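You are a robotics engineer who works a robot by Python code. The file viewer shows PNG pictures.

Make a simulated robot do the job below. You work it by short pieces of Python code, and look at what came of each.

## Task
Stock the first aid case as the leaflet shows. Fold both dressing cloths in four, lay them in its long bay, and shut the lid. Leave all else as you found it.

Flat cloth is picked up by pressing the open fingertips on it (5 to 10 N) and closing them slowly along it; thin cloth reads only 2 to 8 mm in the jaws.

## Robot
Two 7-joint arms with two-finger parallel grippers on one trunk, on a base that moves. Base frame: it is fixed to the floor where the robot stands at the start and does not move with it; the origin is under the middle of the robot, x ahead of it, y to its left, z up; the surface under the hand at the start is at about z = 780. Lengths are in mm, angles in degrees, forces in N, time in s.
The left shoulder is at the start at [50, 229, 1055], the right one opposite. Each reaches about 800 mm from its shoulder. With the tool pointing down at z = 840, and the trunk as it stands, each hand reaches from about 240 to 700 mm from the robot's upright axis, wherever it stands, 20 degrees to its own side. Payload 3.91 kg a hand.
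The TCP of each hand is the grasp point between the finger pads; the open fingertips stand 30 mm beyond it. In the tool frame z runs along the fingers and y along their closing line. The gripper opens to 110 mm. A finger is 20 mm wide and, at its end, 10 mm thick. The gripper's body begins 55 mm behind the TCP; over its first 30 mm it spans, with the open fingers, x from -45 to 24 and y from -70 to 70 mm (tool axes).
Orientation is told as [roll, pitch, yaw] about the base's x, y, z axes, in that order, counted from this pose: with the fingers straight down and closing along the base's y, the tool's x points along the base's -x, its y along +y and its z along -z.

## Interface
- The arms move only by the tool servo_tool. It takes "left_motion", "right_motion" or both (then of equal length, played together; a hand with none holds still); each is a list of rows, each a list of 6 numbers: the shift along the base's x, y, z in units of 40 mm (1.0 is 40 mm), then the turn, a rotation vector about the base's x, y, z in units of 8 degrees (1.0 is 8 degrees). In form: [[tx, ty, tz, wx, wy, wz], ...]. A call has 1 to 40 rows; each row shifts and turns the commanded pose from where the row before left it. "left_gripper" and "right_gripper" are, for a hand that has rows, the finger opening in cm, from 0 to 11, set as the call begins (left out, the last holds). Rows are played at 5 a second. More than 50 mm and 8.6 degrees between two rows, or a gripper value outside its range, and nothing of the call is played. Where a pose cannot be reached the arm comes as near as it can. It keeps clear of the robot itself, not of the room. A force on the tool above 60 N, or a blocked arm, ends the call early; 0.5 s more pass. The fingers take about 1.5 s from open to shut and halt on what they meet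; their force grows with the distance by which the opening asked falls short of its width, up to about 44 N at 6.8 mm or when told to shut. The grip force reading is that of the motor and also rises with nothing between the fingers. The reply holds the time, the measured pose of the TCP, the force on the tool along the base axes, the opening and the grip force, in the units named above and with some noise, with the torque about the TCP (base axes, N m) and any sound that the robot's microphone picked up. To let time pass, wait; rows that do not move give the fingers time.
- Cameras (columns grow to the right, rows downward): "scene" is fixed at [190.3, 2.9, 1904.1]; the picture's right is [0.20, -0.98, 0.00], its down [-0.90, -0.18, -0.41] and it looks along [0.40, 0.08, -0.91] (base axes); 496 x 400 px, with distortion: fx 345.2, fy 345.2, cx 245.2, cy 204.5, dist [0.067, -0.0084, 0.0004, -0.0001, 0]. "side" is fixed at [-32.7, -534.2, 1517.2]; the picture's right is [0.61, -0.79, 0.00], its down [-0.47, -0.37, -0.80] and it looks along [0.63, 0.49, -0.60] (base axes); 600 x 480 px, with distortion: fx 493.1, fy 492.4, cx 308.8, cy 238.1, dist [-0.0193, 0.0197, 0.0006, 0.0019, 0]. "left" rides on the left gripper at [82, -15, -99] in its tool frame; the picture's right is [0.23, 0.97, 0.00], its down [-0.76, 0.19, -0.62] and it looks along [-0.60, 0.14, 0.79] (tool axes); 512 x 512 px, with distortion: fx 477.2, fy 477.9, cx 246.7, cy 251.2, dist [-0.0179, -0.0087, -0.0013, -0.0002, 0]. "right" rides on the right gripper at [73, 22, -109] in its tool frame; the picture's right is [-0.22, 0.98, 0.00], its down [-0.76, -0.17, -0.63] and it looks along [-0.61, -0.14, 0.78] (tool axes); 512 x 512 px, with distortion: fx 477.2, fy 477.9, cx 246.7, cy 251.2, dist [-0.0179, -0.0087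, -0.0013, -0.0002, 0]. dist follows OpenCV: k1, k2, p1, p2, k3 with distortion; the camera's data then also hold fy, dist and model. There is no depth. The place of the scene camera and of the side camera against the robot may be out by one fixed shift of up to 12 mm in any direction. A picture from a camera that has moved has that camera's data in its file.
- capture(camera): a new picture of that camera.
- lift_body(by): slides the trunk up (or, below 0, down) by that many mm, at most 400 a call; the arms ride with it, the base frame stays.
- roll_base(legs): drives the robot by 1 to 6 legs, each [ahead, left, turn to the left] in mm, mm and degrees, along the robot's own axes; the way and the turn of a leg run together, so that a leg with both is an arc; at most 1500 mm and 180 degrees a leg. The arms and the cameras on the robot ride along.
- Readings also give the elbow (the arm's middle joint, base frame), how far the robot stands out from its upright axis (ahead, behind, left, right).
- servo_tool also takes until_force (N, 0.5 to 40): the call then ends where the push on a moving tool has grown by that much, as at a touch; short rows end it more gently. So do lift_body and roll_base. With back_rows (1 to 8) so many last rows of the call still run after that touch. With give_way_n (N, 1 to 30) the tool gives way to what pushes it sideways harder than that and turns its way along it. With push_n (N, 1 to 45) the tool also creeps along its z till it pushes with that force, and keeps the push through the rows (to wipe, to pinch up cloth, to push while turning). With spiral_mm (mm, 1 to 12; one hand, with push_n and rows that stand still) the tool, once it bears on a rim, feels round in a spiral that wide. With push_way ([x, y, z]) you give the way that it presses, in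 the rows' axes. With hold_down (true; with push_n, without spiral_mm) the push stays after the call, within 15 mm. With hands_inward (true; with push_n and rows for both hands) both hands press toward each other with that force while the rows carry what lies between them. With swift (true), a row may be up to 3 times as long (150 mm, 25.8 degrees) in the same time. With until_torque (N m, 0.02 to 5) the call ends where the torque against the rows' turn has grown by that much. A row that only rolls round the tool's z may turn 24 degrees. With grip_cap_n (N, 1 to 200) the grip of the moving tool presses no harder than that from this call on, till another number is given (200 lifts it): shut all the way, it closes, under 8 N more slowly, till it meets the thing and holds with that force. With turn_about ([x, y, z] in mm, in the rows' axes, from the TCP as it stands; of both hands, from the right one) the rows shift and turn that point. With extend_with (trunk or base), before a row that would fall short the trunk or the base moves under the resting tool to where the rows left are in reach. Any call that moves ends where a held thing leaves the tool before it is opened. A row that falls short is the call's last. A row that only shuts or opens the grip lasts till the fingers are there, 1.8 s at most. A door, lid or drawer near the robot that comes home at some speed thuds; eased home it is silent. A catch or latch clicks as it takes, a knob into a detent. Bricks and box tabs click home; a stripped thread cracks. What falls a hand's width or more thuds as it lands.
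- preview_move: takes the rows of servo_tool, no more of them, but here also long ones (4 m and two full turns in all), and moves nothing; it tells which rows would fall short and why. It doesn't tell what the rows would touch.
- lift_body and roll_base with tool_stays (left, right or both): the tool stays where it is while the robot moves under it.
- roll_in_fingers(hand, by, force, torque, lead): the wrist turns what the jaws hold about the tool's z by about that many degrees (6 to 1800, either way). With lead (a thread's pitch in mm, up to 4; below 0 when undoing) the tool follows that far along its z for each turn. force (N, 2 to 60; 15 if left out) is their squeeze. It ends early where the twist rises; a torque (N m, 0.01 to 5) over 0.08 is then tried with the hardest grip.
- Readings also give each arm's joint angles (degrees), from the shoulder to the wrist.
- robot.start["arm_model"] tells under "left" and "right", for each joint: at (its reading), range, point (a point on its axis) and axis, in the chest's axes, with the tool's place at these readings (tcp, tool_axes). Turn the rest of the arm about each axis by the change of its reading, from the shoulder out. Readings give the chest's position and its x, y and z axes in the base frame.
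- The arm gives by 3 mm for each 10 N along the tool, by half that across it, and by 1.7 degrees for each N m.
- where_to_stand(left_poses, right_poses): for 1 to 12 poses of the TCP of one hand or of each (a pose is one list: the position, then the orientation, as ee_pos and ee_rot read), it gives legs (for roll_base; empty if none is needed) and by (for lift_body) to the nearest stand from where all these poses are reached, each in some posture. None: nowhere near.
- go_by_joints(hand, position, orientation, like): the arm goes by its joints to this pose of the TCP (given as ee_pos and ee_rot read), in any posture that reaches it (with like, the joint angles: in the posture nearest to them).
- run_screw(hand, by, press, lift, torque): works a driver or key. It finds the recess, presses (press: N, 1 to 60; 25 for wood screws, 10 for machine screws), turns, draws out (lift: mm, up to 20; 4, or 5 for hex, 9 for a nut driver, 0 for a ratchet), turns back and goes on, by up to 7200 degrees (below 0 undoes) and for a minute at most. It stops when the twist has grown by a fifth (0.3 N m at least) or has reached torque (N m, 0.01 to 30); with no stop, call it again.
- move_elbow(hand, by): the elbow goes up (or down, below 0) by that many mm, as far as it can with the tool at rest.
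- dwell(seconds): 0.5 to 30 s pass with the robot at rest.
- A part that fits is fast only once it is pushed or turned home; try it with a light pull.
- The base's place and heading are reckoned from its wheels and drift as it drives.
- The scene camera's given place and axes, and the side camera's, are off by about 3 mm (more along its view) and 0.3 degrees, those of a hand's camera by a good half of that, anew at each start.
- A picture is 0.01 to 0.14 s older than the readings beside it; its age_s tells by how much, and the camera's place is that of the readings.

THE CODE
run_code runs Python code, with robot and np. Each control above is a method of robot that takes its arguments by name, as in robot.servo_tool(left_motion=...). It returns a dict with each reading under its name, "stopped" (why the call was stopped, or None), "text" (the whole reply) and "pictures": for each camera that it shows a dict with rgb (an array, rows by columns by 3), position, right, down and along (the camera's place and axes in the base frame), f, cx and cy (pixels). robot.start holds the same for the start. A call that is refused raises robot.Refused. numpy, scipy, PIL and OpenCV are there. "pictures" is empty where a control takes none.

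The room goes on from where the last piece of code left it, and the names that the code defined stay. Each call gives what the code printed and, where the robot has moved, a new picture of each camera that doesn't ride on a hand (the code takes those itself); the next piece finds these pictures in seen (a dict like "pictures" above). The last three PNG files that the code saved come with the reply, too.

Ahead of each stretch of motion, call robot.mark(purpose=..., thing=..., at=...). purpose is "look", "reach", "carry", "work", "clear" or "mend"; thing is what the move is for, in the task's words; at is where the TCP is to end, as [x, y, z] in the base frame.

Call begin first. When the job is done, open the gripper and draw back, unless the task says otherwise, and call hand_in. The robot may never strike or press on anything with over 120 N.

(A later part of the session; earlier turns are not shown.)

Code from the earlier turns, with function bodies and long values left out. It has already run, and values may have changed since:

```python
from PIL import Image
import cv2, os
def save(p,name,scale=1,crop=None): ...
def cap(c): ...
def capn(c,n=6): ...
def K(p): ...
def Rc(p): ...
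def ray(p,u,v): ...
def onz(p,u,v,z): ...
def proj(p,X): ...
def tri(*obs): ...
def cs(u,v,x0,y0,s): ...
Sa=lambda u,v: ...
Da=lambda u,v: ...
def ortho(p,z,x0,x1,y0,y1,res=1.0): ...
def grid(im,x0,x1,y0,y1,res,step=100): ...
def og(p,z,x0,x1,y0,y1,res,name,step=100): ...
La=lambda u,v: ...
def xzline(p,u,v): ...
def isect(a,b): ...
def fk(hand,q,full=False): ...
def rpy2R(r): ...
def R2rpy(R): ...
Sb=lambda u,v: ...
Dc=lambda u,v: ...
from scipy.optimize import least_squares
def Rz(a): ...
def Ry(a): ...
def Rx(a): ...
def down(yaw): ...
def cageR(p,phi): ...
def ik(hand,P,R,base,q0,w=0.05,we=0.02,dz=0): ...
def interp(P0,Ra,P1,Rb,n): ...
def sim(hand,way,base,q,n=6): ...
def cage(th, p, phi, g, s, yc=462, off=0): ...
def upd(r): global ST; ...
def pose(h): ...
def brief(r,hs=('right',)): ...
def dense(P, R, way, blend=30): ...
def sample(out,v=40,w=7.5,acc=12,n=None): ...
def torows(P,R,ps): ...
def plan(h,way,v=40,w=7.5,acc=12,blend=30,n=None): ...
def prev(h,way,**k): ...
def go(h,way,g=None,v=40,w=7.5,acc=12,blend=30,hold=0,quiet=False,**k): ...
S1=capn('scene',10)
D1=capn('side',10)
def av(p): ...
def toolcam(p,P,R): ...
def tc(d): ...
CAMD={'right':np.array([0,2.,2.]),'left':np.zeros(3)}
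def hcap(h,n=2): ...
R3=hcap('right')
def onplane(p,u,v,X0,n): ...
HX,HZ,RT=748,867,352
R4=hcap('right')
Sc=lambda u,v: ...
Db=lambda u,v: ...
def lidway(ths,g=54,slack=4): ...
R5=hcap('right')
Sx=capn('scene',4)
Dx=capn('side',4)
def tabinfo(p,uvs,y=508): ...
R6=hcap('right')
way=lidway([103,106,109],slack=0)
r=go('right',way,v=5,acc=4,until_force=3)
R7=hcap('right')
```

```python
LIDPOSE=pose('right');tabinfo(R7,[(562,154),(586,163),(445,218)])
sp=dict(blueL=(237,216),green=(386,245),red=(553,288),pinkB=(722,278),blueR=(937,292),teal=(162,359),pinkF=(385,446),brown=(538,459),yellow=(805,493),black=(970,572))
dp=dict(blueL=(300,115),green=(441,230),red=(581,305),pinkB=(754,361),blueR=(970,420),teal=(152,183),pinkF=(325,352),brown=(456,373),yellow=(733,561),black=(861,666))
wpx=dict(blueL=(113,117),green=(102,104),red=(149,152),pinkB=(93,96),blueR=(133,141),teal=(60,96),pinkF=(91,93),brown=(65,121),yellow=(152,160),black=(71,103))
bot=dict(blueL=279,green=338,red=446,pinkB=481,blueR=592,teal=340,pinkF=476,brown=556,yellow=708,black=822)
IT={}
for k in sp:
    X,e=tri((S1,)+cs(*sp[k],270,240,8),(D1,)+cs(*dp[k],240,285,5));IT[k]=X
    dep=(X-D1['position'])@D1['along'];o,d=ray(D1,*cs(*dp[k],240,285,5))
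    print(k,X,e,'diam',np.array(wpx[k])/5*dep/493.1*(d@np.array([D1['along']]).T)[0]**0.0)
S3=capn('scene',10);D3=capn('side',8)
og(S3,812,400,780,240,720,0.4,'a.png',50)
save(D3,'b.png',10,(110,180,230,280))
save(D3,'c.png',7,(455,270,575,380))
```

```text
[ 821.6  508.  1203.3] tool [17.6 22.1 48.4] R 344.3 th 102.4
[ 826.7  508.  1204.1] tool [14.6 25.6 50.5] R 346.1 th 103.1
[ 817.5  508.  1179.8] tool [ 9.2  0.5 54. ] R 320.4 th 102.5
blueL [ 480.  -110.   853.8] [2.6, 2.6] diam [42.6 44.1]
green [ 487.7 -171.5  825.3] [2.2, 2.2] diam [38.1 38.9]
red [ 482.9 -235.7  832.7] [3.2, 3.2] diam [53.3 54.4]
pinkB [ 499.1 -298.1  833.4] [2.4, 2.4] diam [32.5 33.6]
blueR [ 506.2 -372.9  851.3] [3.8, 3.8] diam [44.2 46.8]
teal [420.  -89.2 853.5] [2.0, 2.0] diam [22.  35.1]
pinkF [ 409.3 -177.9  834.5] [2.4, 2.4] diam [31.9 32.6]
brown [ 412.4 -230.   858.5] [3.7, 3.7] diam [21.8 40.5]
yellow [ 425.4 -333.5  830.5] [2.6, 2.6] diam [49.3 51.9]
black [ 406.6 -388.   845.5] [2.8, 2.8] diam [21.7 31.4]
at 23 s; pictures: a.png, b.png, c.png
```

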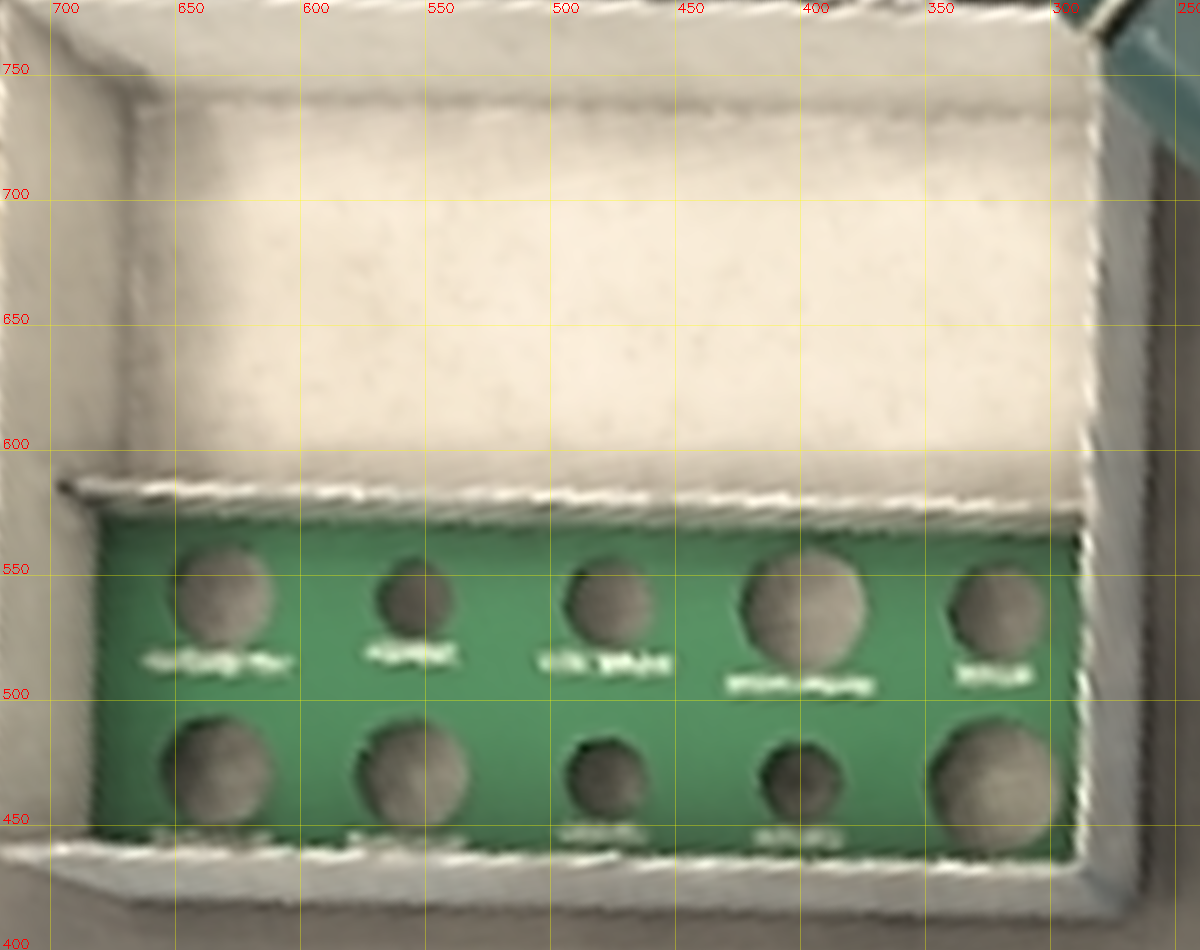

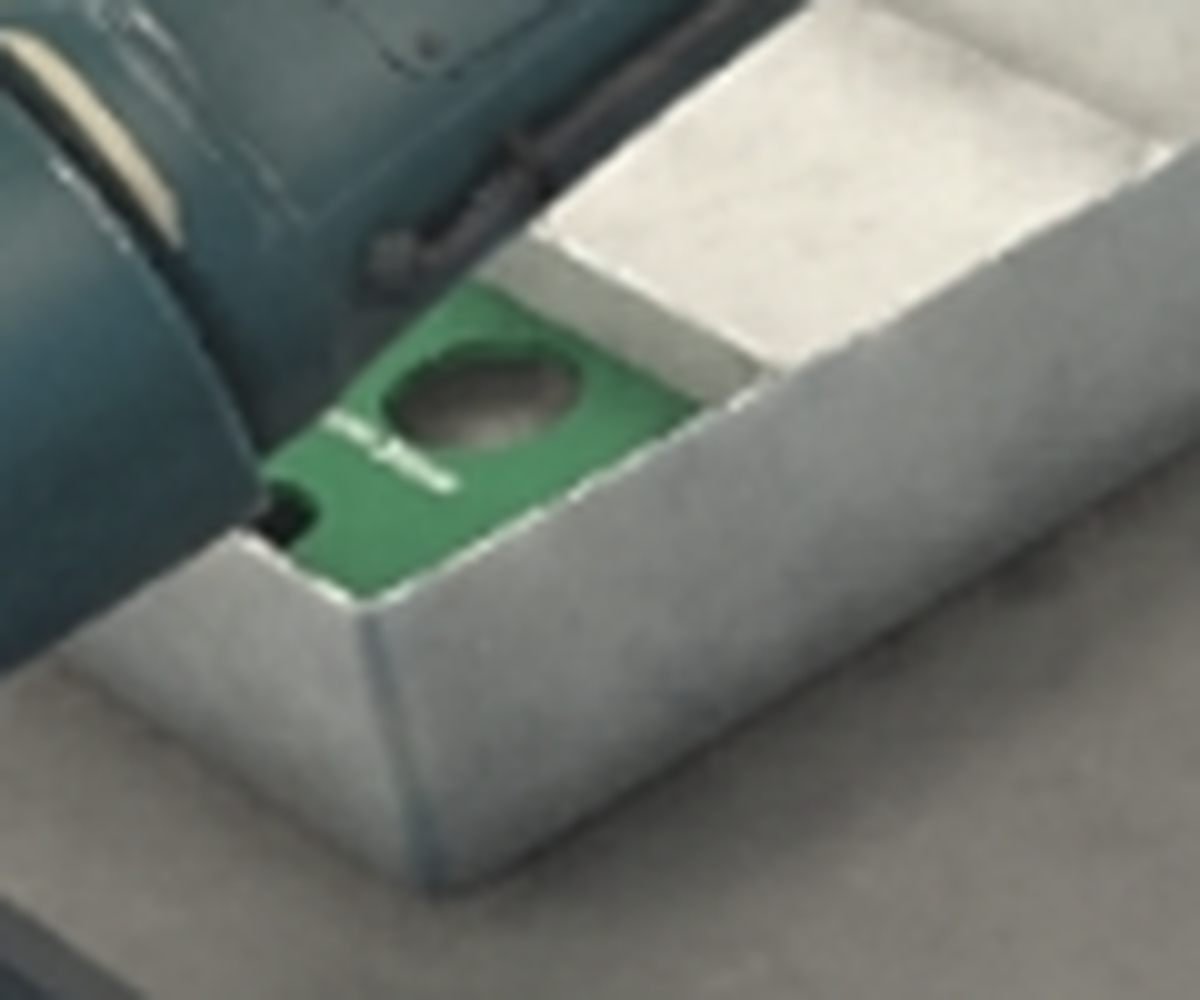

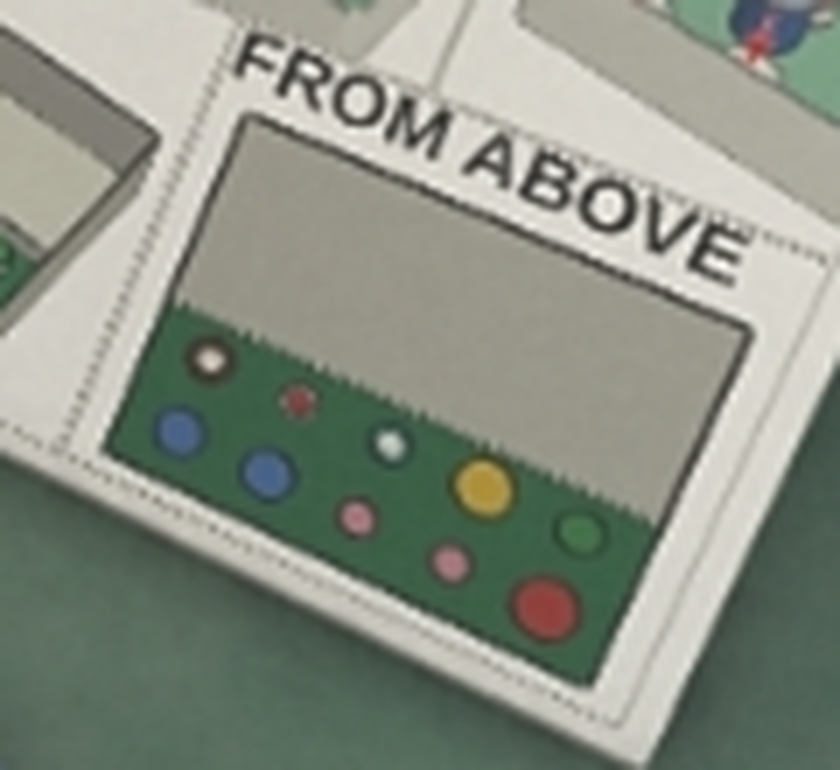

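```python
def o2w(u,v,x1=780,y1=720,res=.4): return np.array([x1-v*res,y1-u*res])
hp=dict(brown=(222,595),black=(415,599),teal=(609,603),yellow=(803,609),green=(997,612),blueL=(217,771),blueR=(412,774),pinkF=(607,778),pinkB=(801,782),red=(995,786))
HS={k:o2w(*v) for k,v in hp.items()}
uv=proj(S3,np.r_[HS['yellow'],812]);X,e=tri((S3,*uv),(D3,)+cs(483,396,110,180,10));print('yellow hole',X,e)
print(HS)
DI=dict(blueL=43,green=37,red=52,pinkB=31,blueR=43,teal=34,pinkF=31,brown=40,yellow=49,black=30)
ORDER=['teal','black','brown','green','yellow','blueL','blueR','red','pinkF','pinkB']
def clear(k,yaw,others,extra=7):
    c=IT[k][:2];ax=Rz(yaw)[:2,1];bx=Rz(yaw)[:2,0];m=1e9
    for o in others:
        d=IT[o][:2]-c;a,b=abs(d@ax),abs(d@bx);r0=DI[k]/2;r1=r0+extra+(17 if IT[o][2]>835 else 11)
        m=min(m,np.hypot(max(r0-a,a-r1,0),max(b-10,0))-DI[o]/2)
    return m
base=(80,326,24.6,1055)
for i,k in enumerate(ORDER):
    q,e,_=ik('right',[IT[k][0],IT[k][1],860],down(-80),base,np.array([89,130,-91,90,-90,89,-120.]))
    print(k,'j7 at -80:',round(q[6]),e,[(y,round(clear(k,y,ORDER[i+1:]))) for y in range(-120,1,15) if i<9])
```

```text
yellow hole [539.6 398.9 809. ] [2.4, 2.4]
{'brown': array([542. , 631.2]), 'black': array([540.4, 554. ]), 'teal': array([538.8, 476.4]), 'yellow': array([536.4, 398.8]), 'green': array([535.2, 321.2]), 'blueL': array([471.6, 633.2]), 'blueR': array([470.4, 555.2]), 'pinkF': array([468.8, 477.2]), 'pinkB': array([467.2, 399.6]), 'red': array([465.6, 322. ])}
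teal j7 at -80: -83 0.0 [(-120, 0), (-105, 1), (-90, 0), (-75, 7), (-60, 17), (-45, 26), (-30, 31), (-15, 33), (0, 28)]
black j7 at -80: -142 0.1 [(-120, 22), (-105, 24), (-90, 20), (-75, 13), (-60, 5), (-45, 0), (-30, -1), (-15, 0), (0, -1)]
brown j7 at -80: -111 0.0 [(-120, 7), (-105, 6), (-90, 7), (-75, 6), (-60, 10), (-45, 13), (-30, 4), (-15, -2), (0, -1)]
green j7 at -80: -96 0.0 [(-120, 18), (-105, 26), (-90, 26), (-75, 25), (-60, 17), (-45, 8), (-30, 2), (-15, -2), (0, -3)]
yellow j7 at -80: -129 0.0 [(-120, 20), (-105, 19), (-90, 22), (-75, 23), (-60, 24), (-45, 23), (-30, 28), (-15, 38), (0, 47)]
blueL j7 at -80: -85 0.0 [(-120, 69), (-105, 59), (-90, 50), (-75, 44), (-60, 42), (-45, 43), (-30, 42), (-15, 45), (0, 51)]
blueR j7 at -80: -140 0.1 [(-120, 36), (-105, 45), (-90, 51), (-75, 49), (-60, 43), (-45, 33), (-30, 24), (-15, 19), (0, 20)]
red j7 at -80: -109 0.0 [(-120, 20), (-105, 31), (-90, 38), (-75, 45), (-60, 37), (-45, 30), (-30, 20), (-15, 9), (0, 4)]
pinkF j7 at -80: -101 0.0 [(-120, 100), (-105, 103), (-90, 108), (-75, 116), (-60, 123), (-45, 123), (-30, 115), (-15, 108), (0, 102)]
pinkB j7 at -80: -121 0.0 []
at 23 s; pictures: none, as the robot has not moved
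```

```python
YAW=dict(teal=-30,black=-85,brown=-48,green=-65,yellow=-60,blueL=-30,blueR=-70,red=-55,pinkF=-40,pinkB=-55)
P,R=pose('right')
w1=[(P-22*av(35)-25*R[:,2],R,15),(P-70*R[:,2]+[-75,-20,-5],R,60),([560,130,1040],down(-15),120),([425,-85,950],down(-30),30),([420,-89,920],down(-30))]
prev('right',w1,v=45)
```

```text
24 right hand would fall short: row 17, 18, 19, 20, 21, 22 (row 17: joint 6 at its end (1 is at the shoulder); short by 17.0 mm and 1.0 degrees; another posture of the arm reaches the last pose; with extend_with the robot looks for a place from which the rows are in reach)
at 23 s; pictures: scene, side
```

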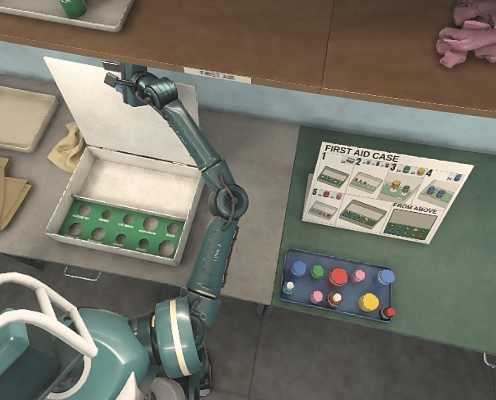

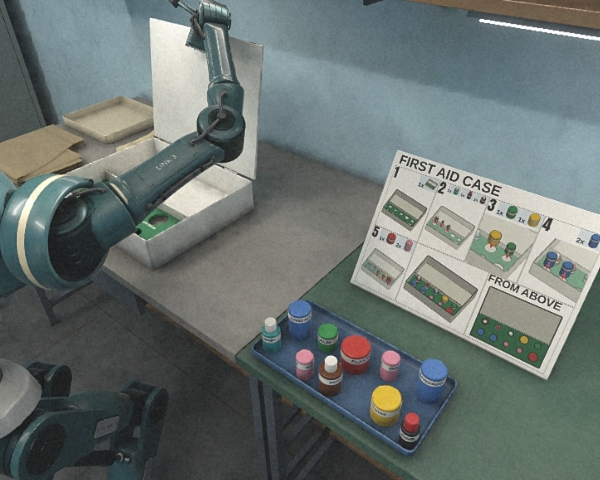

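```python
for mid in ([570,190,975],[580,150,965],[600,200,990]):
    w1=[(P-22*av(35)-25*R[:,2],R,15),(P-70*R[:,2]+[-75,-20,-5],R,60),(mid,down(-10),100),([430,-85,945],down(-30),30),([420,-89,920],down(-30))]
    prev('right',w1,v=45)
```

```text
25 every row is in reach
24 every row is in reach
25 every row is in reach
at 23 s; pictures: scene, side
```

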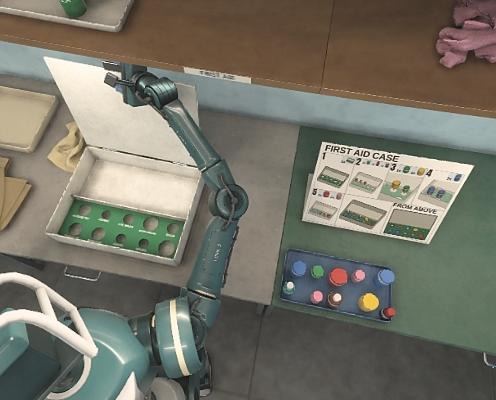

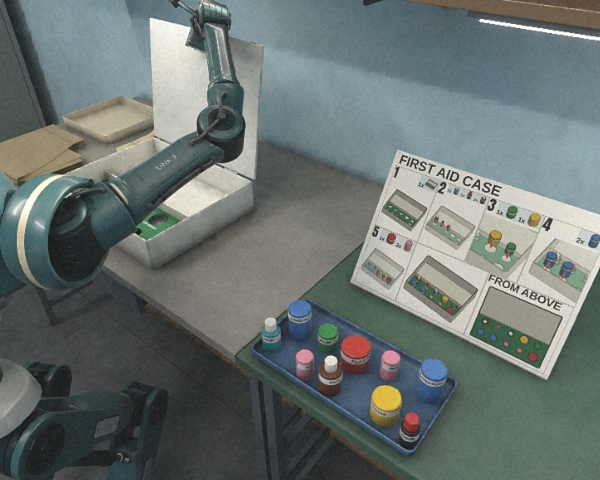

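```python
w1=[(P-22*av(35)-25*R[:,2],R,15),(P-70*R[:,2]+[-75,-20,-5],R,60),([575,180,972],down(-10),100),([430,-85,945],down(-30),30),([420,-89,915],down(-30))]
robot.mark(purpose='reach',thing='teal bottle',at=[420,-89,915])
r=go('right',w1,v=45);print(r['right_elbow'],r['chest position'])
H1=hcap('right',3);save(H1,'a.png',2)
S4=capn('scene',8);D4=capn('side',8)
```

```text
t=27.9 stop=None | right [419.6 -89.1 915.2] [  0.   -0.4 -29.8] F[ 0.6  0.3 -1.5] gap 54.1 grip 0.0 q[  86  136  -78  128  -82   95 -133]
   right joints allow a turn about the tool's z of: [310.0, -40.0]
[127.0, -156.0, 1074.9] [80.1, 326.5, 1054.6]
at 28 s; pictures: scene, side, a.png
```

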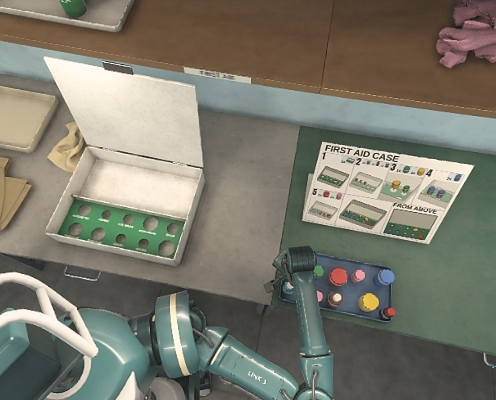

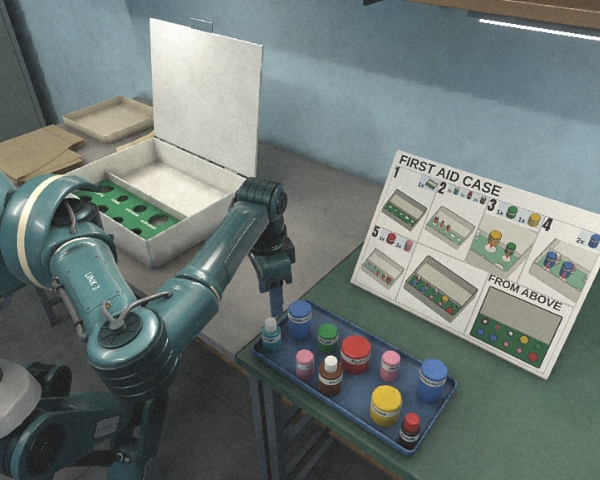

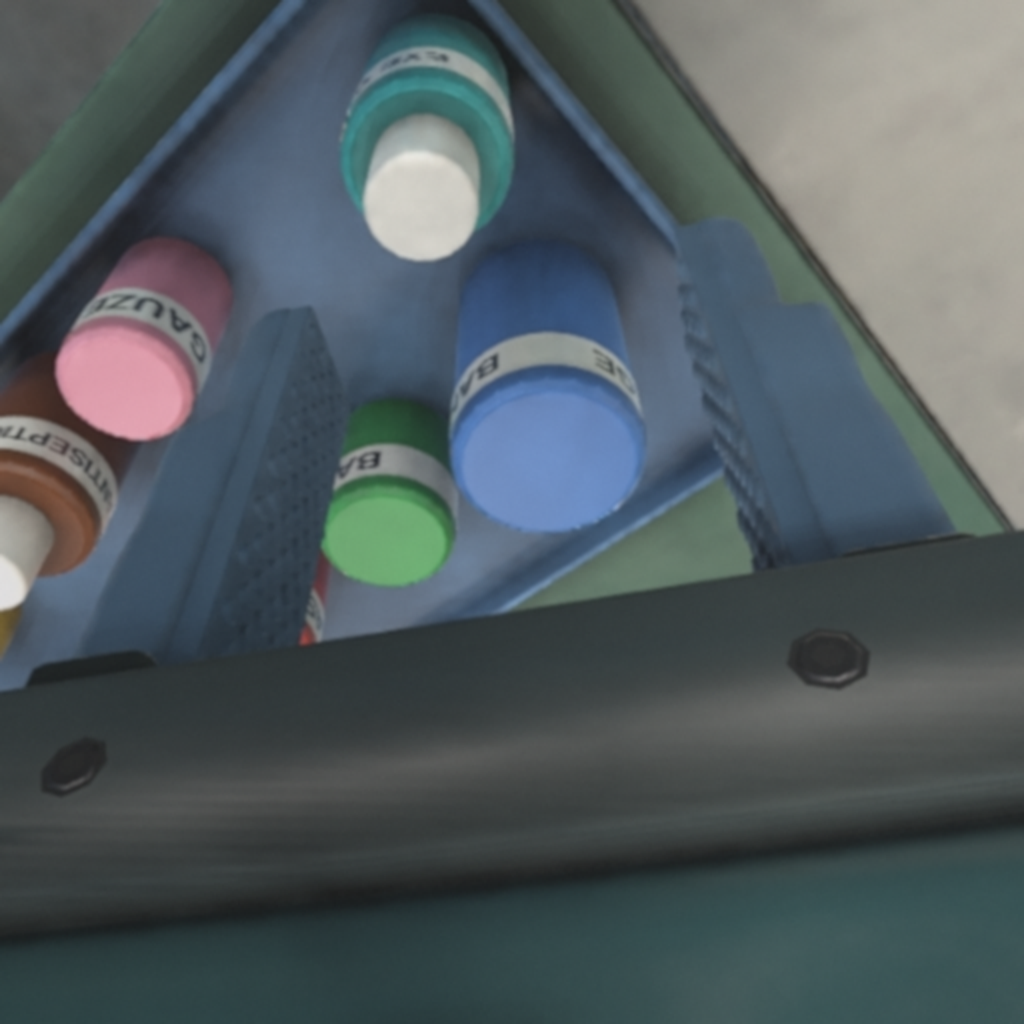

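```python
for nm,p in [('R3',R3),('R4',R4),('R5',R5),('R7',R7),('H1',H1)]:
    c,M=toolcam(p,p['P'],p['R']);print(nm,c-CAMD['right'],np.round(M[2],3).tolist(),p['f'],p['cx'],p['cy'],p['age_s'])
for k,uv in dict(teal=(421,207),blueL=(548,462),pinkF=(124,383),green=(388,543)).items():
    print(k,IT[k],[onz(H1,*cs(*uv,0,0,2),IT[k][2]+dz) for dz in (0,-8)])
a=[cap('right') for i in range(3)]
save(np.hstack([a[0]['rgb'],a[2]['rgb'],R7['rgb']]),'a.png',1)
for q in a: print(q['position'],q['age_s'])
P,R=pose('right')
for sx,sy in [(10,27),(-10,27),(10,-27),(-10,-27)]: print(sx,sy,proj(H1,P+R@[sx,sy,30])*2+.5,proj(R7,R7['P']+R7['R']@[sx,sy,30])*2+.5)
```

```text
R3 [  71.6   22.2 -108.2] [-0.612, -0.135, 0.779] 477.2 246.7 251.2 0.09
R4 [  70.8   20.4 -106.6] [-0.614, -0.138, 0.777] 477.2 246.7 251.2 0.104
R5 [  71.    20.6 -106.6] [-0.615, -0.137, 0.776] 477.2 246.7 251.2 0.104
R7 [  71.1   20.8 -106.5] [-0.614, -0.137, 0.777] 477.2 246.7 251.2 0.074
H1 [  70.4   13.1 -103.2] [-0.615, -0.143, 0.776] 477.2 246.7 251.2 0.071
teal [420.  -89.2 853.5] [array([405.5, -95.5, 853.5]), array([407.5, -98.2, 845.5])]
blueL [ 480.  -110.   853.8] [array([ 463.1, -115.5,  853.8]), array([ 467.9, -119.2,  845.8])]
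pinkF [ 409.3 -177.9  834.5] [array([ 393.6, -179.9,  834.5]), array([ 394.8, -186. ,  826.5])]
green [ 487.7 -171.5  825.3] [array([ 471.8, -178. ,  825.3]), array([ 476.3, -183.7,  817.3])]
[ 364.4  -42.4 1017.9] 0.071
[ 364.4  -42.4 1017.9] 0.071
[ 364.4  -42.4 1017.9] 0.071
10 27 [671.3 230.3] [610.5 239.6]
-10 27 [685.2 349.3] [628.4 354.8]
10 -27 [315.5 305.5] [267.3 311.8]
-10 -27 [356.4 412.8] [310.3 416.2]
at 28 s; pictures: a.png
```

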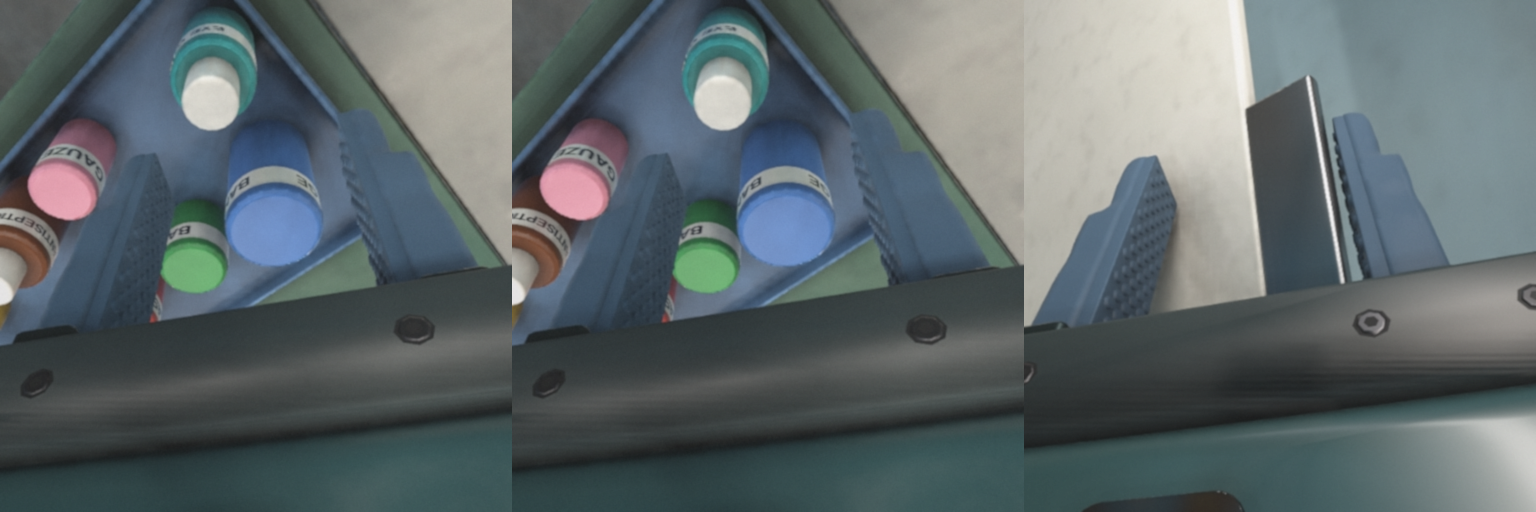

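```python
from scipy.ndimage import map_coordinates,gaussian_filter
def circ(c,r,z,a0=0,a1=360,n=60):
    t=np.radians(np.linspace(a0,a1,n));return np.c_[c[0]+r*np.cos(t),c[1]+r*np.sin(t),np.full(n,float(z))]
def overlay(p,curves,name,crop=None,scale=3,pts=None):
    im=np.array(Image.fromarray(p['rgb']).resize((p['rgb'].shape[1]*scale,p['rgb'].shape[0]*scale),Image.BICUBIC))
    alluv=[]
    for cv in curves:
        uv=(proj(p,cv).reshape(-1,2)+.5)*scale-.5;alluv.append(uv)
        for a in uv: cv2.circle(im,(int(a[0]*8),int(a[1]*8)),8,(255,255,0),-1,cv2.LINE_AA,3)
    if pts is not None:
        for a in (pts+.5)*scale-.5: cv2.circle(im,(int(a[0]*8),int(a[1]*8)),10,(255,0,0),-1,cv2.LINE_AA,3)
    if crop=='auto':
        a=np.vstack(alluv);x0,y0=np.maximum(a.min(0)-110,0).astype(int);x1,y1=(a.max(0)+110).astype(int);im=im[y0:y1,x0:x1]
    elif crop: im=im[crop[1]*scale:crop[3]*scale,crop[0]*scale:crop[2]*scale]
    save(im,name);return im
def edgefit(p,model,x0,ranges=(10,5,3),prior=None):
    # model(x) -> list of 3D curves; fits them to the strongest colour edges near by
    img=gaussian_filter(p['rgb'].astype(float),(.8,.8,0));x=np.array(x0,float)
    for rg in ranges:
        cvs=[proj(p,c) for c in model(x)];uv=np.vstack(cvs)
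        tg=np.vstack([np.gradient(c,axis=0) for c in cvs]);nr=np.c_[tg[:,1],-tg[:,0]];nr/=np.linalg.norm(nr,axis=1)[:,None]
        s=np.arange(-rg,rg+.01,.25);Q=uv[:,None,:]+nr[:,None,:]*s[None,:,None]
        V=np.stack([map_coordinates(img[...,c],[Q[...,1],Q[...,0]],order=1,mode='nearest') for c in range(3)],-1)
        G=np.linalg.norm(np.gradient(V,axis=1),axis=-1)*np.exp(-.5*(s/rg/1.2)**2)
        j=G.argmax(1);E=uv+nr*s[j][:,None];ok=(uv.min(1)>2)&(uv.max(1)<509)&(j>0)&(j<len(s)-1)
        def f(y):
            r=((np.vstack([proj(p,c) for c in model(y)])-E)*nr).sum(1)*ok
            return np.r_[r,(y-x0)*prior] if prior is not None else r
        so=least_squares(f,x,loss='soft_l1' if rg>4 else 'cauchy',f_scale=.7);x=so.x
    return x,np.median(np.abs(so.fun[:len(ok)][ok])).round(2),E[ok]
def az(p,c): d=np.array(c[:2])-p['position'][:2];return np.degrees(np.arctan2(d[1],d[0])),np.hypot(*d)
def sides(p,c,r,z0,z1,n=14):
    a,d=az(p,c);b=np.degrees(np.arccos(np.clip(r/d,0,1)));out=[]
    for s in (1,-1):
        t=np.radians(a+180+s*b);out.append(np.c_[np.full(n,c[0]+r*np.cos(t)),np.full(n,c[1]+r*np.sin(t)),np.linspace(z0,z1,n)])
    return out
HT=dict(blueL=68,green=40,red=48,pinkB=49,blueR=68,teal=68,pinkF=49,brown=73,yellow=46,black=60)
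BOT=('teal','brown','black')
ZT=779.5
def itemmodel(p,k,zb):
    def m(x):
        c,r,h=x[:2],x[2],x[3];a=az(p,c)[0];hb=h-20 if k in BOT else h
        cv=sides(p,c,r,zb+4,zb+hb-5)+[circ(c,r-.5,zb+1,a+125,a+235,16)]
        cv+=[circ(c,10.2,zb+h-.5,a-85,a+85,24)] if k in BOT else [circ(c,r-.7,zb+h-1,a-80,a+80,30)]
        return cv
    return m
def fititem(p,k,c0,zb=None,name='a.png',rg=(10,5,3)):
    m=itemmodel(p,k,ZT if zb is None else zb);x,e,E=edgefit(p,m,np.r_[c0[:2],DI[k]/2,HT[k]],rg,prior=np.array([0,0,1,.5]))
    print(k,'fit',x,e)
    if name: overlay(p,m(x),name,'auto',4,E)
    return x
x=fititem(H1,'teal',[407,-97.5])
xb=fititem(H1,'blueL',[467,-118],name='b.png');xp=fititem(H1,'pinkF',[394.5,-184.5],name='c.png')
```

```text
teal fit [406.3 -96.7  16.8  71.4] 0.23
blueL fit [ 466.6 -118.2   21.7   68.9] 0.59
pinkF fit [ 394.8 -186.    15.8   49.3] 0.22
at 28 s; pictures: a.png, b.png, c.png
```

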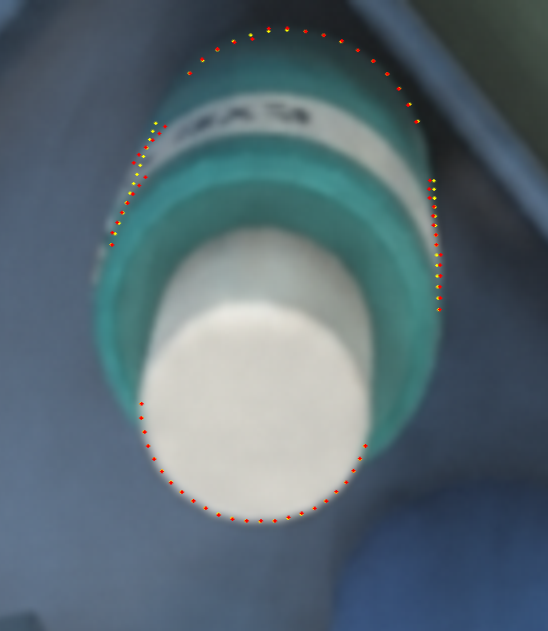

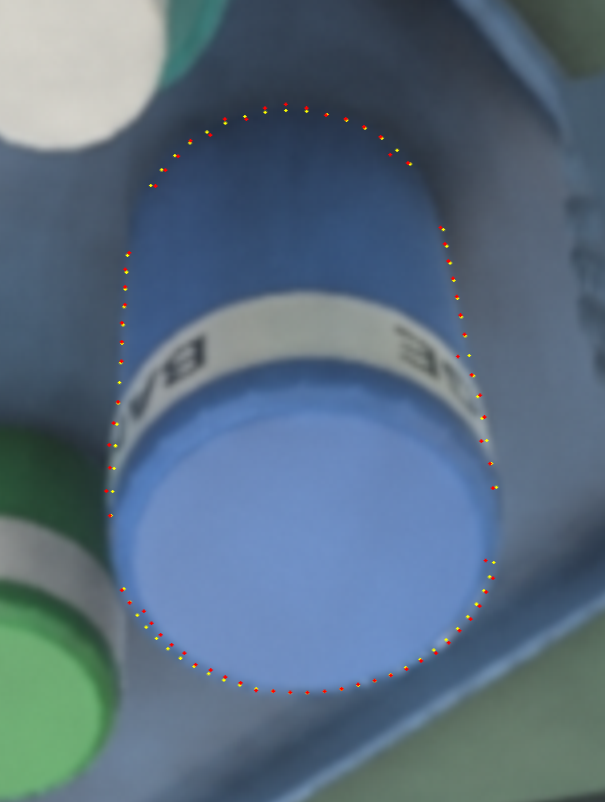

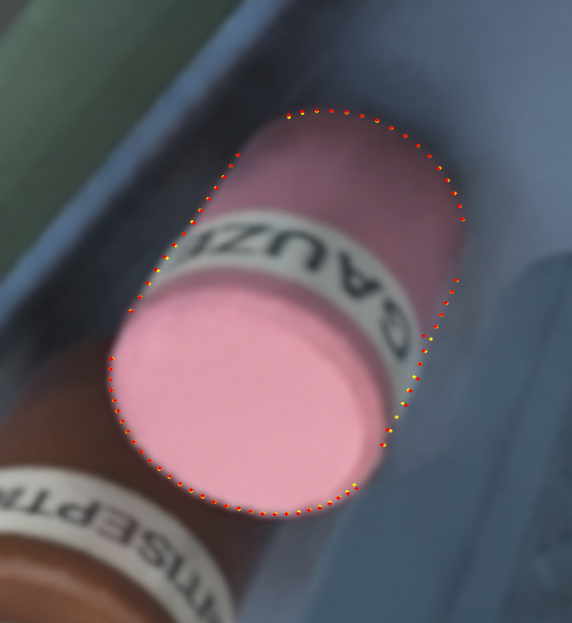

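```python
CN=np.array([72.3,21.9,-109.1])
def armerr(p,h='right'): return -p['R']@(p['R'].T@(p['position']-p['P'])-CAMD[h]-CN)
print('err',armerr(H1),[armerr(p) for p in (R3,R4,R5)])
def close(h,cap_n=20,g=0,n=3):
    r=upd(robot.servo_tool(**{h+'_motion':[[0]*6]*n,h+'_gripper':g/10,'grip_cap_n':cap_n}));brief(r,(h,));return r
def pick(k,x,zt=None,up=30,marg=14):
    zt=ZT if zt is None else zt
    P,R=pose('right');T=np.r_[x[:2],zt+up+30];Rg=down(YAW[k])
    robot.mark(purpose='reach',thing=NAME[k],at=T.tolist())
    zs=min(P[2]-5,zt+HT[k]+30+4)
    go('right',[(np.r_[x[:2],zs],Rg,12),(T,Rg)],g=DI[k]+marg,v=24,acc=9)
    close('right',20,n=1)
NAME=dict(teal='teal eye wash bottle',black='black iodine bottle',brown='brown antiseptic bottle',green='green balm jar',yellow='yellow jar',blueL='blue bandage',blueR='blue bandage',red='red plasters tin',pinkF='pink gauze',pinkB='pink gauze')
pick('teal',x)
H2=hcap('right',3);x2=fititem(H2,'teal',x,name='a.png');save(H2,'b.png',2);print(armerr(H2),H2['R'].T@(np.r_[x2[:2],ZT]-H2['P']))
```

```text
err [2.7 8.6 5.9] [array([-1. ,  0.4,  0.5]), array([-1.1, -0.2,  3. ]), array([-1.3, -1.1,  2.6])]
t=30.1 stop=None | right [406.3 -96.  839.2] [  0.1   0.1 -30.1] F[ 0.5  0.5 -1.4] gap 48.1 grip 0.1 q[  88  139  -95  128  -93   84 -135]
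   right joints allow a turn about the tool's z of: [310.0, -30.0]
t=31.5 stop=None | right [406.6 -96.  839.2] [  0.1   0.1 -30.1] F[ 0.4  0.3 -1.7] gap 32.9 grip 16.7 q[  87  139  -95  128  -93   83 -135]
   right joints allow a turn about the tool's z of: [310.0, -30.0]
teal fit [406.  -95.1  15.9  72.1] 0.39
[2.5 7.8 5.9] [ 0.9  0.4 59.7]
at 32 s; pictures: scene, side, a.png, b.png
```

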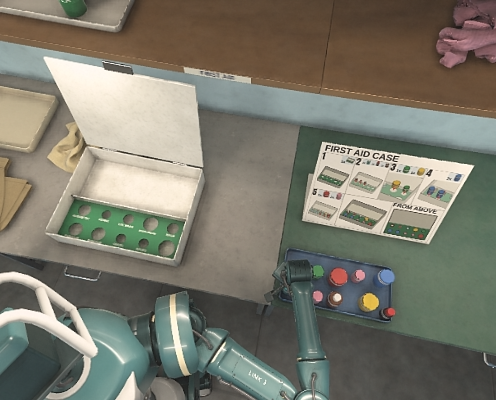

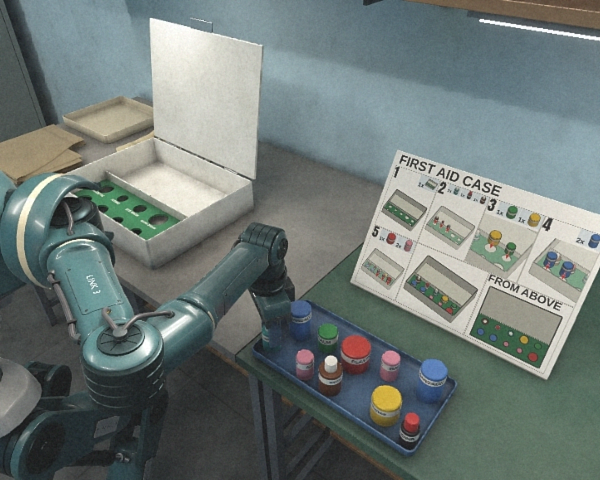

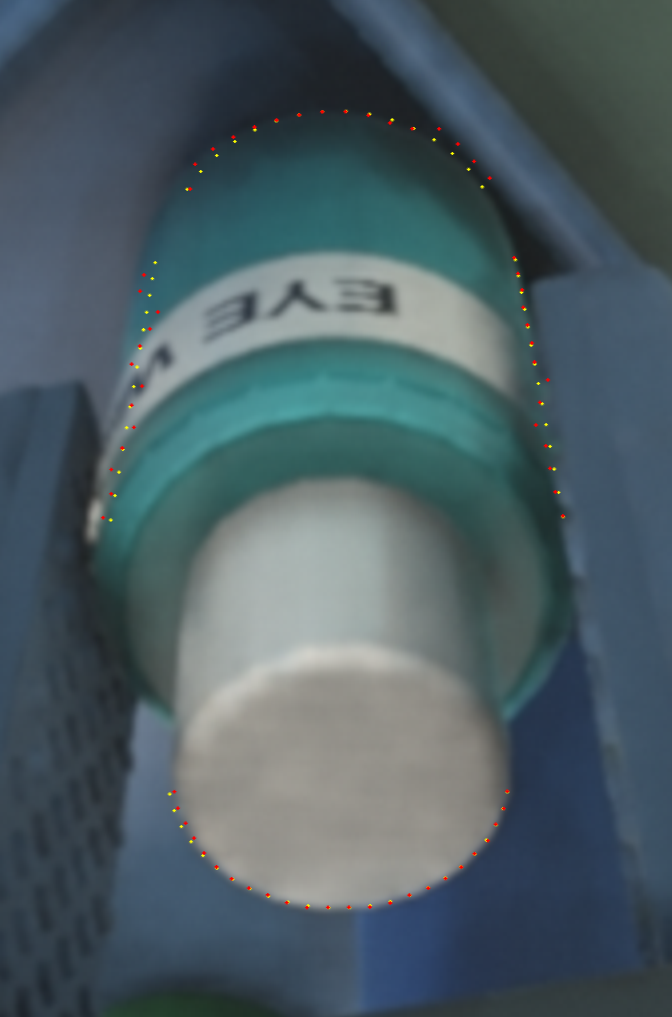

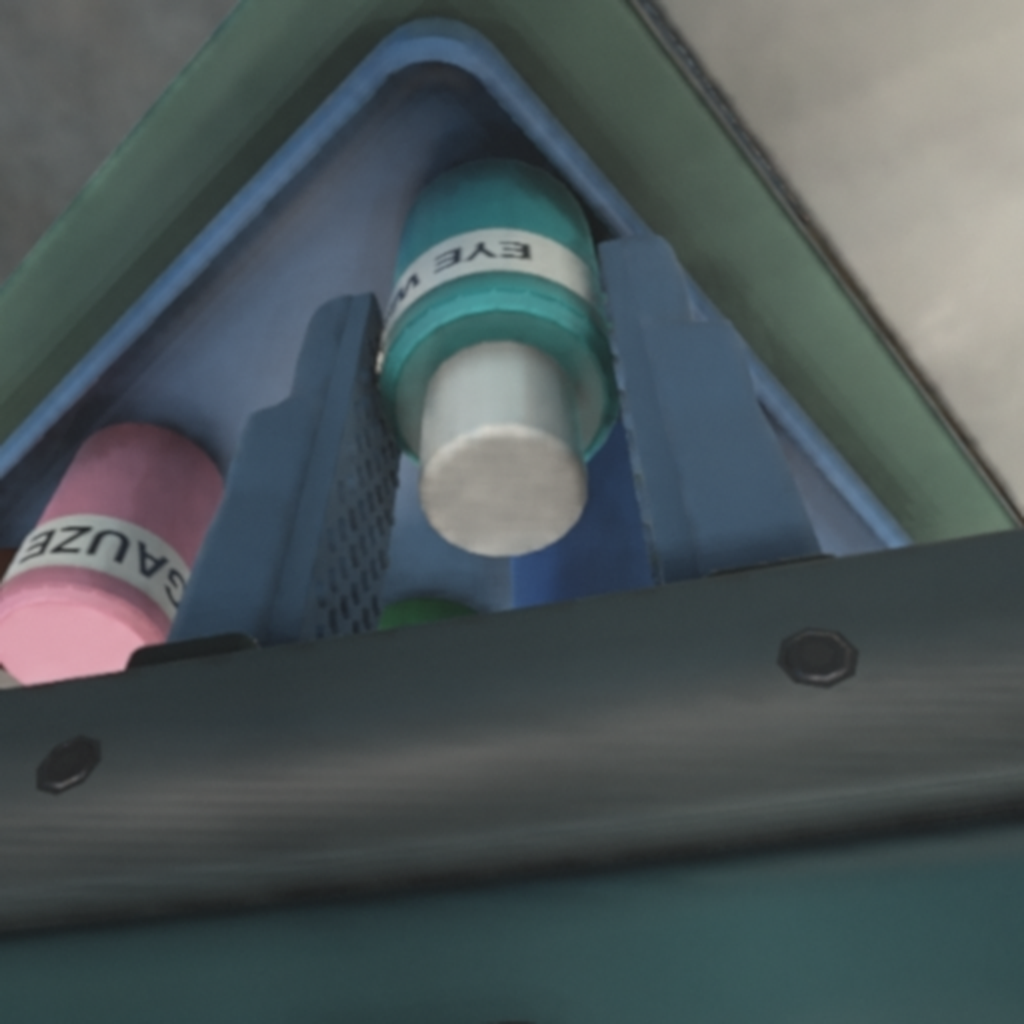

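```python
PY=5
def carry(k,hole,zb=848,L=60,yaw=None,pv=False):
    yaw=PY if yaw is None else yaw
    P,R=pose('right');zc=max(893+L,0)
    way=[([P[0],P[1],zc-8],R,38)]
    if P[1]<-200: way+=[([505,-120,zc],down(YAW[k]*.65),80)]
    way+=[([535,130,zc+2],down(-12),110),([hole[0],hole[1],zc],down(yaw),45),([hole[0],hole[1],zb+L],down(yaw))]
    if pv: return prev('right',way,v=46)
    robot.mark(purpose='carry',thing=NAME[k],at=[float(hole[0]),float(hole[1]),779+L])
    return go('right',way,v=46)
hole=HS['teal']+[2,-7]
carry('teal',hole,pv=True)
```

```text
20 every row is in reach
at 32 s; pictures: scene, side
```

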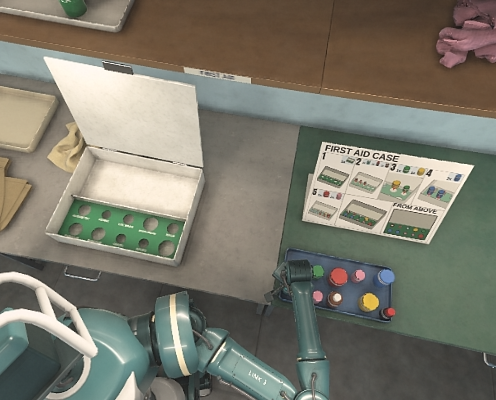

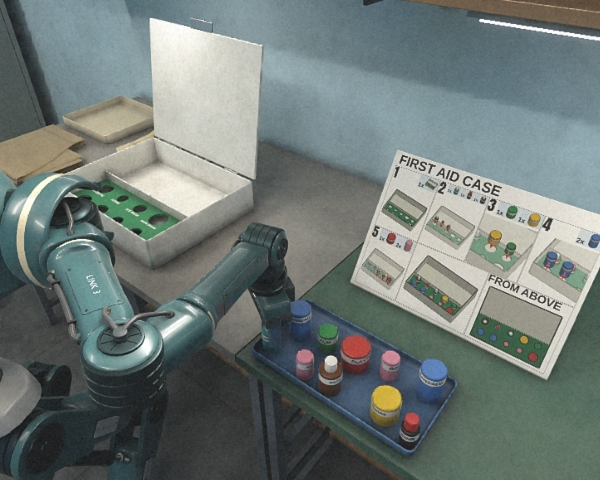

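```python
if 'every row' in carry('teal',hole,pv=True)['text']:
    r=carry('teal',hole);print(r['right_elbow'],r['chest position'])
    H3=hcap('right',3);save(H3,'a.png',2);print(armerr(H3))
```

```text
20 every row is in reach
t=36.0 stop=None | right [540.5 470.1 907.3] [-0.1 -0.2  5. ] F[ 0.8  0.3 -2.7] gap 32.9 grip 16.5 q[ 92  22 -85  90 -88  96 -93]
   right joints allow a turn about the tool's z of: [260.0, -70.0]
[529.9, 171.2, 1067.9] [80.2, 326.7, 1055.1]
[ 0.1 -1.1  1.1]
at 36 s; pictures: scene, side, a.png
```

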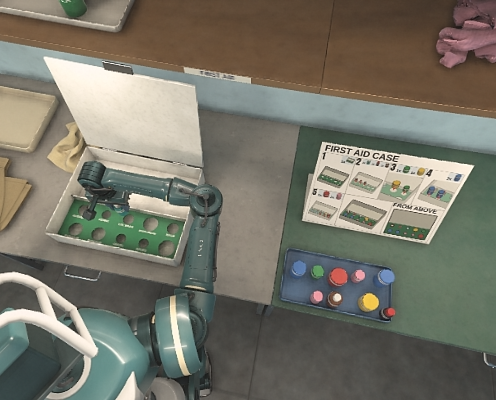

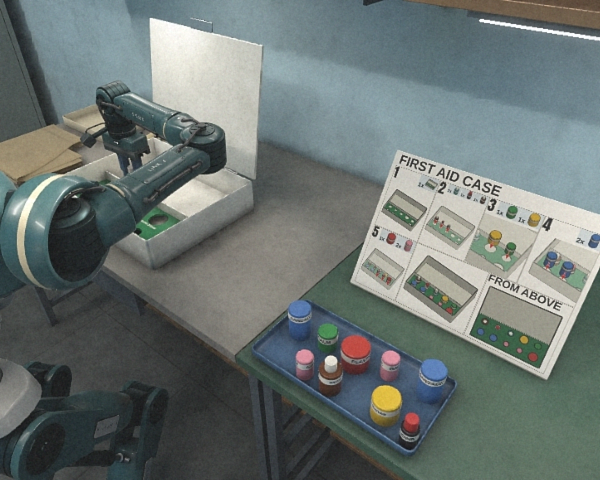

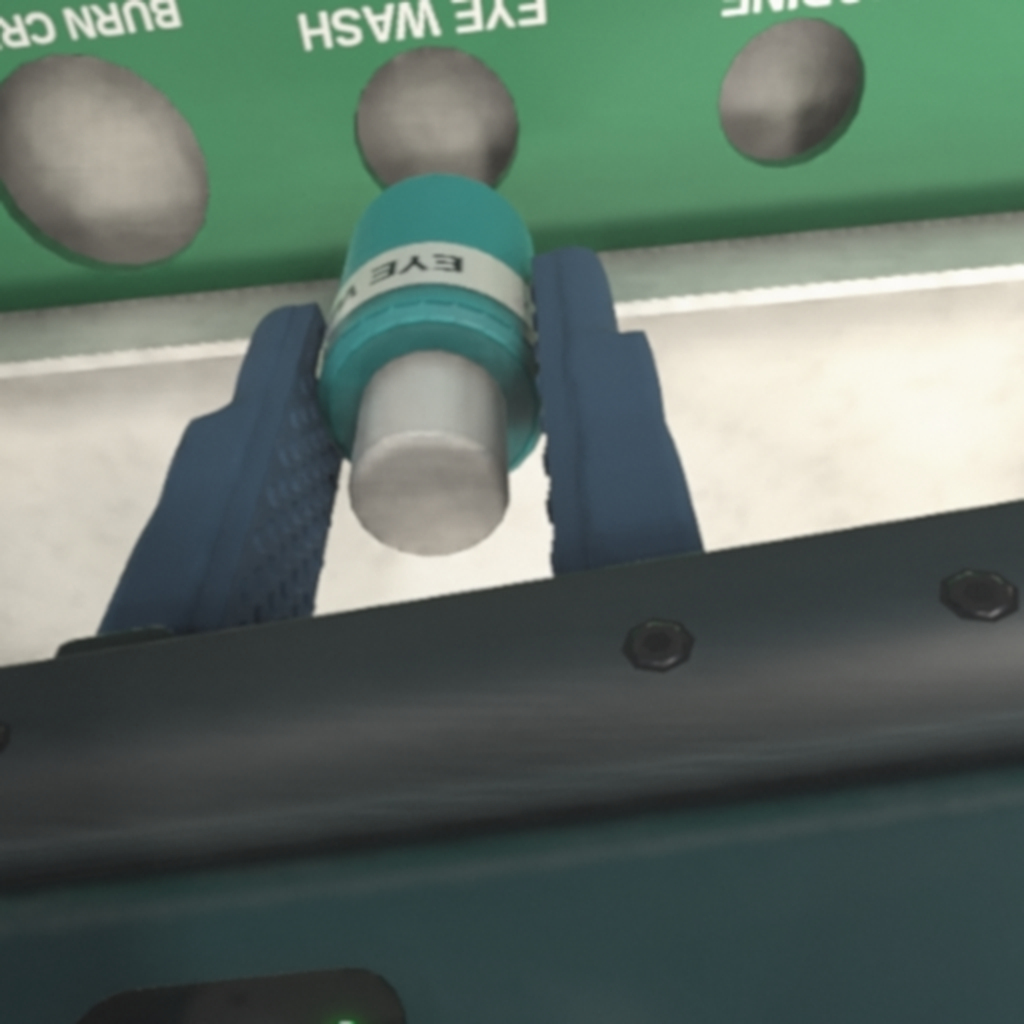

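```python
HD=dict(blueL=46,green=40,red=55,pinkB=34,blueR=46,teal=37,pinkF=34,brown=43,yellow=52,black=33)
def fithole(p,c0,d,z,arc=105,rg=(14,6,3),fixr=False):
    def m(x):
        a=az(p,x[:2])[0];return [circ(x[:2],x[2],z,a+180-arc,a+180+arc,50)]
    x,e,E=edgefit(p,m,np.r_[c0[:2],d/2],rg,prior=np.array([0,0,50 if fixr else .3]));return x,e,E,m(x)
for z in (800,804,808):
    out=[]
    for k,uv in dict(yellow=(100,160),teal=(437,127),black=(792,92)).items():
        c=onz(H3,*cs(*uv,0,0,2),z);x,e,E,cv=fithole(H3,c,HD[k],z,arc=110);out.append(x)
    print(z,out,'pitch',np.linalg.norm(out[0][:2]-out[2][:2])/2)
def fitheld(p,k,L,c0=(0,0),rg=(8,4,2.5)):
    P,R=p['P'],p['R'];r=DI[k]/2
    def m(x):
        B=P+R@[x[0],x[1],L];c=B[:2];zb=B[2];h=x[2];a=az(p,c)[0]
        cv=[circ(c,r-.3,zb+.7,a+105,a+255,36)]
        cv+=[circ(c,10.2,zb+h-.5,a-70,a+70,20)] if k in BOT else [circ(c,r-.7,zb+h-1,a-40,a+40,16)]
        return cv
    x,e,E=edgefit(p,m,np.r_[c0,HT[k]],rg,prior=np.array([0,0,.3]));return x,e,E,m(x)
HT['teal']=71
xi,e,E,cv=fitheld(H3,'teal',59.7);print(xi,e)
x,e2,E2,cv2_=fithole(H3,[540,468],37,804)
overlay(H3,cv+cv2_,'a.png','auto',4,np.vstack([E,E2]));
```

```text
800 [array([529.9, 388.6,  26.5]), array([532.7, 467.8,  17.9]), array([535.2, 544.7,  15.5])] pitch 78.11048343296528
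804 [array([528.6, 390.5,  26. ]), array([531.5, 468.2,  17.6]), array([533.9, 543.7,  15.3])] pitch 76.61085090611137
808 [array([527.5, 392.3,  25.6]), array([530.2, 468.6,  17.3]), array([532.6, 542.6,  15. ])] pitch 75.19660749903339
[-0.4 -0.2 70. ] 0.32
at 36 s; pictures: a.png
```

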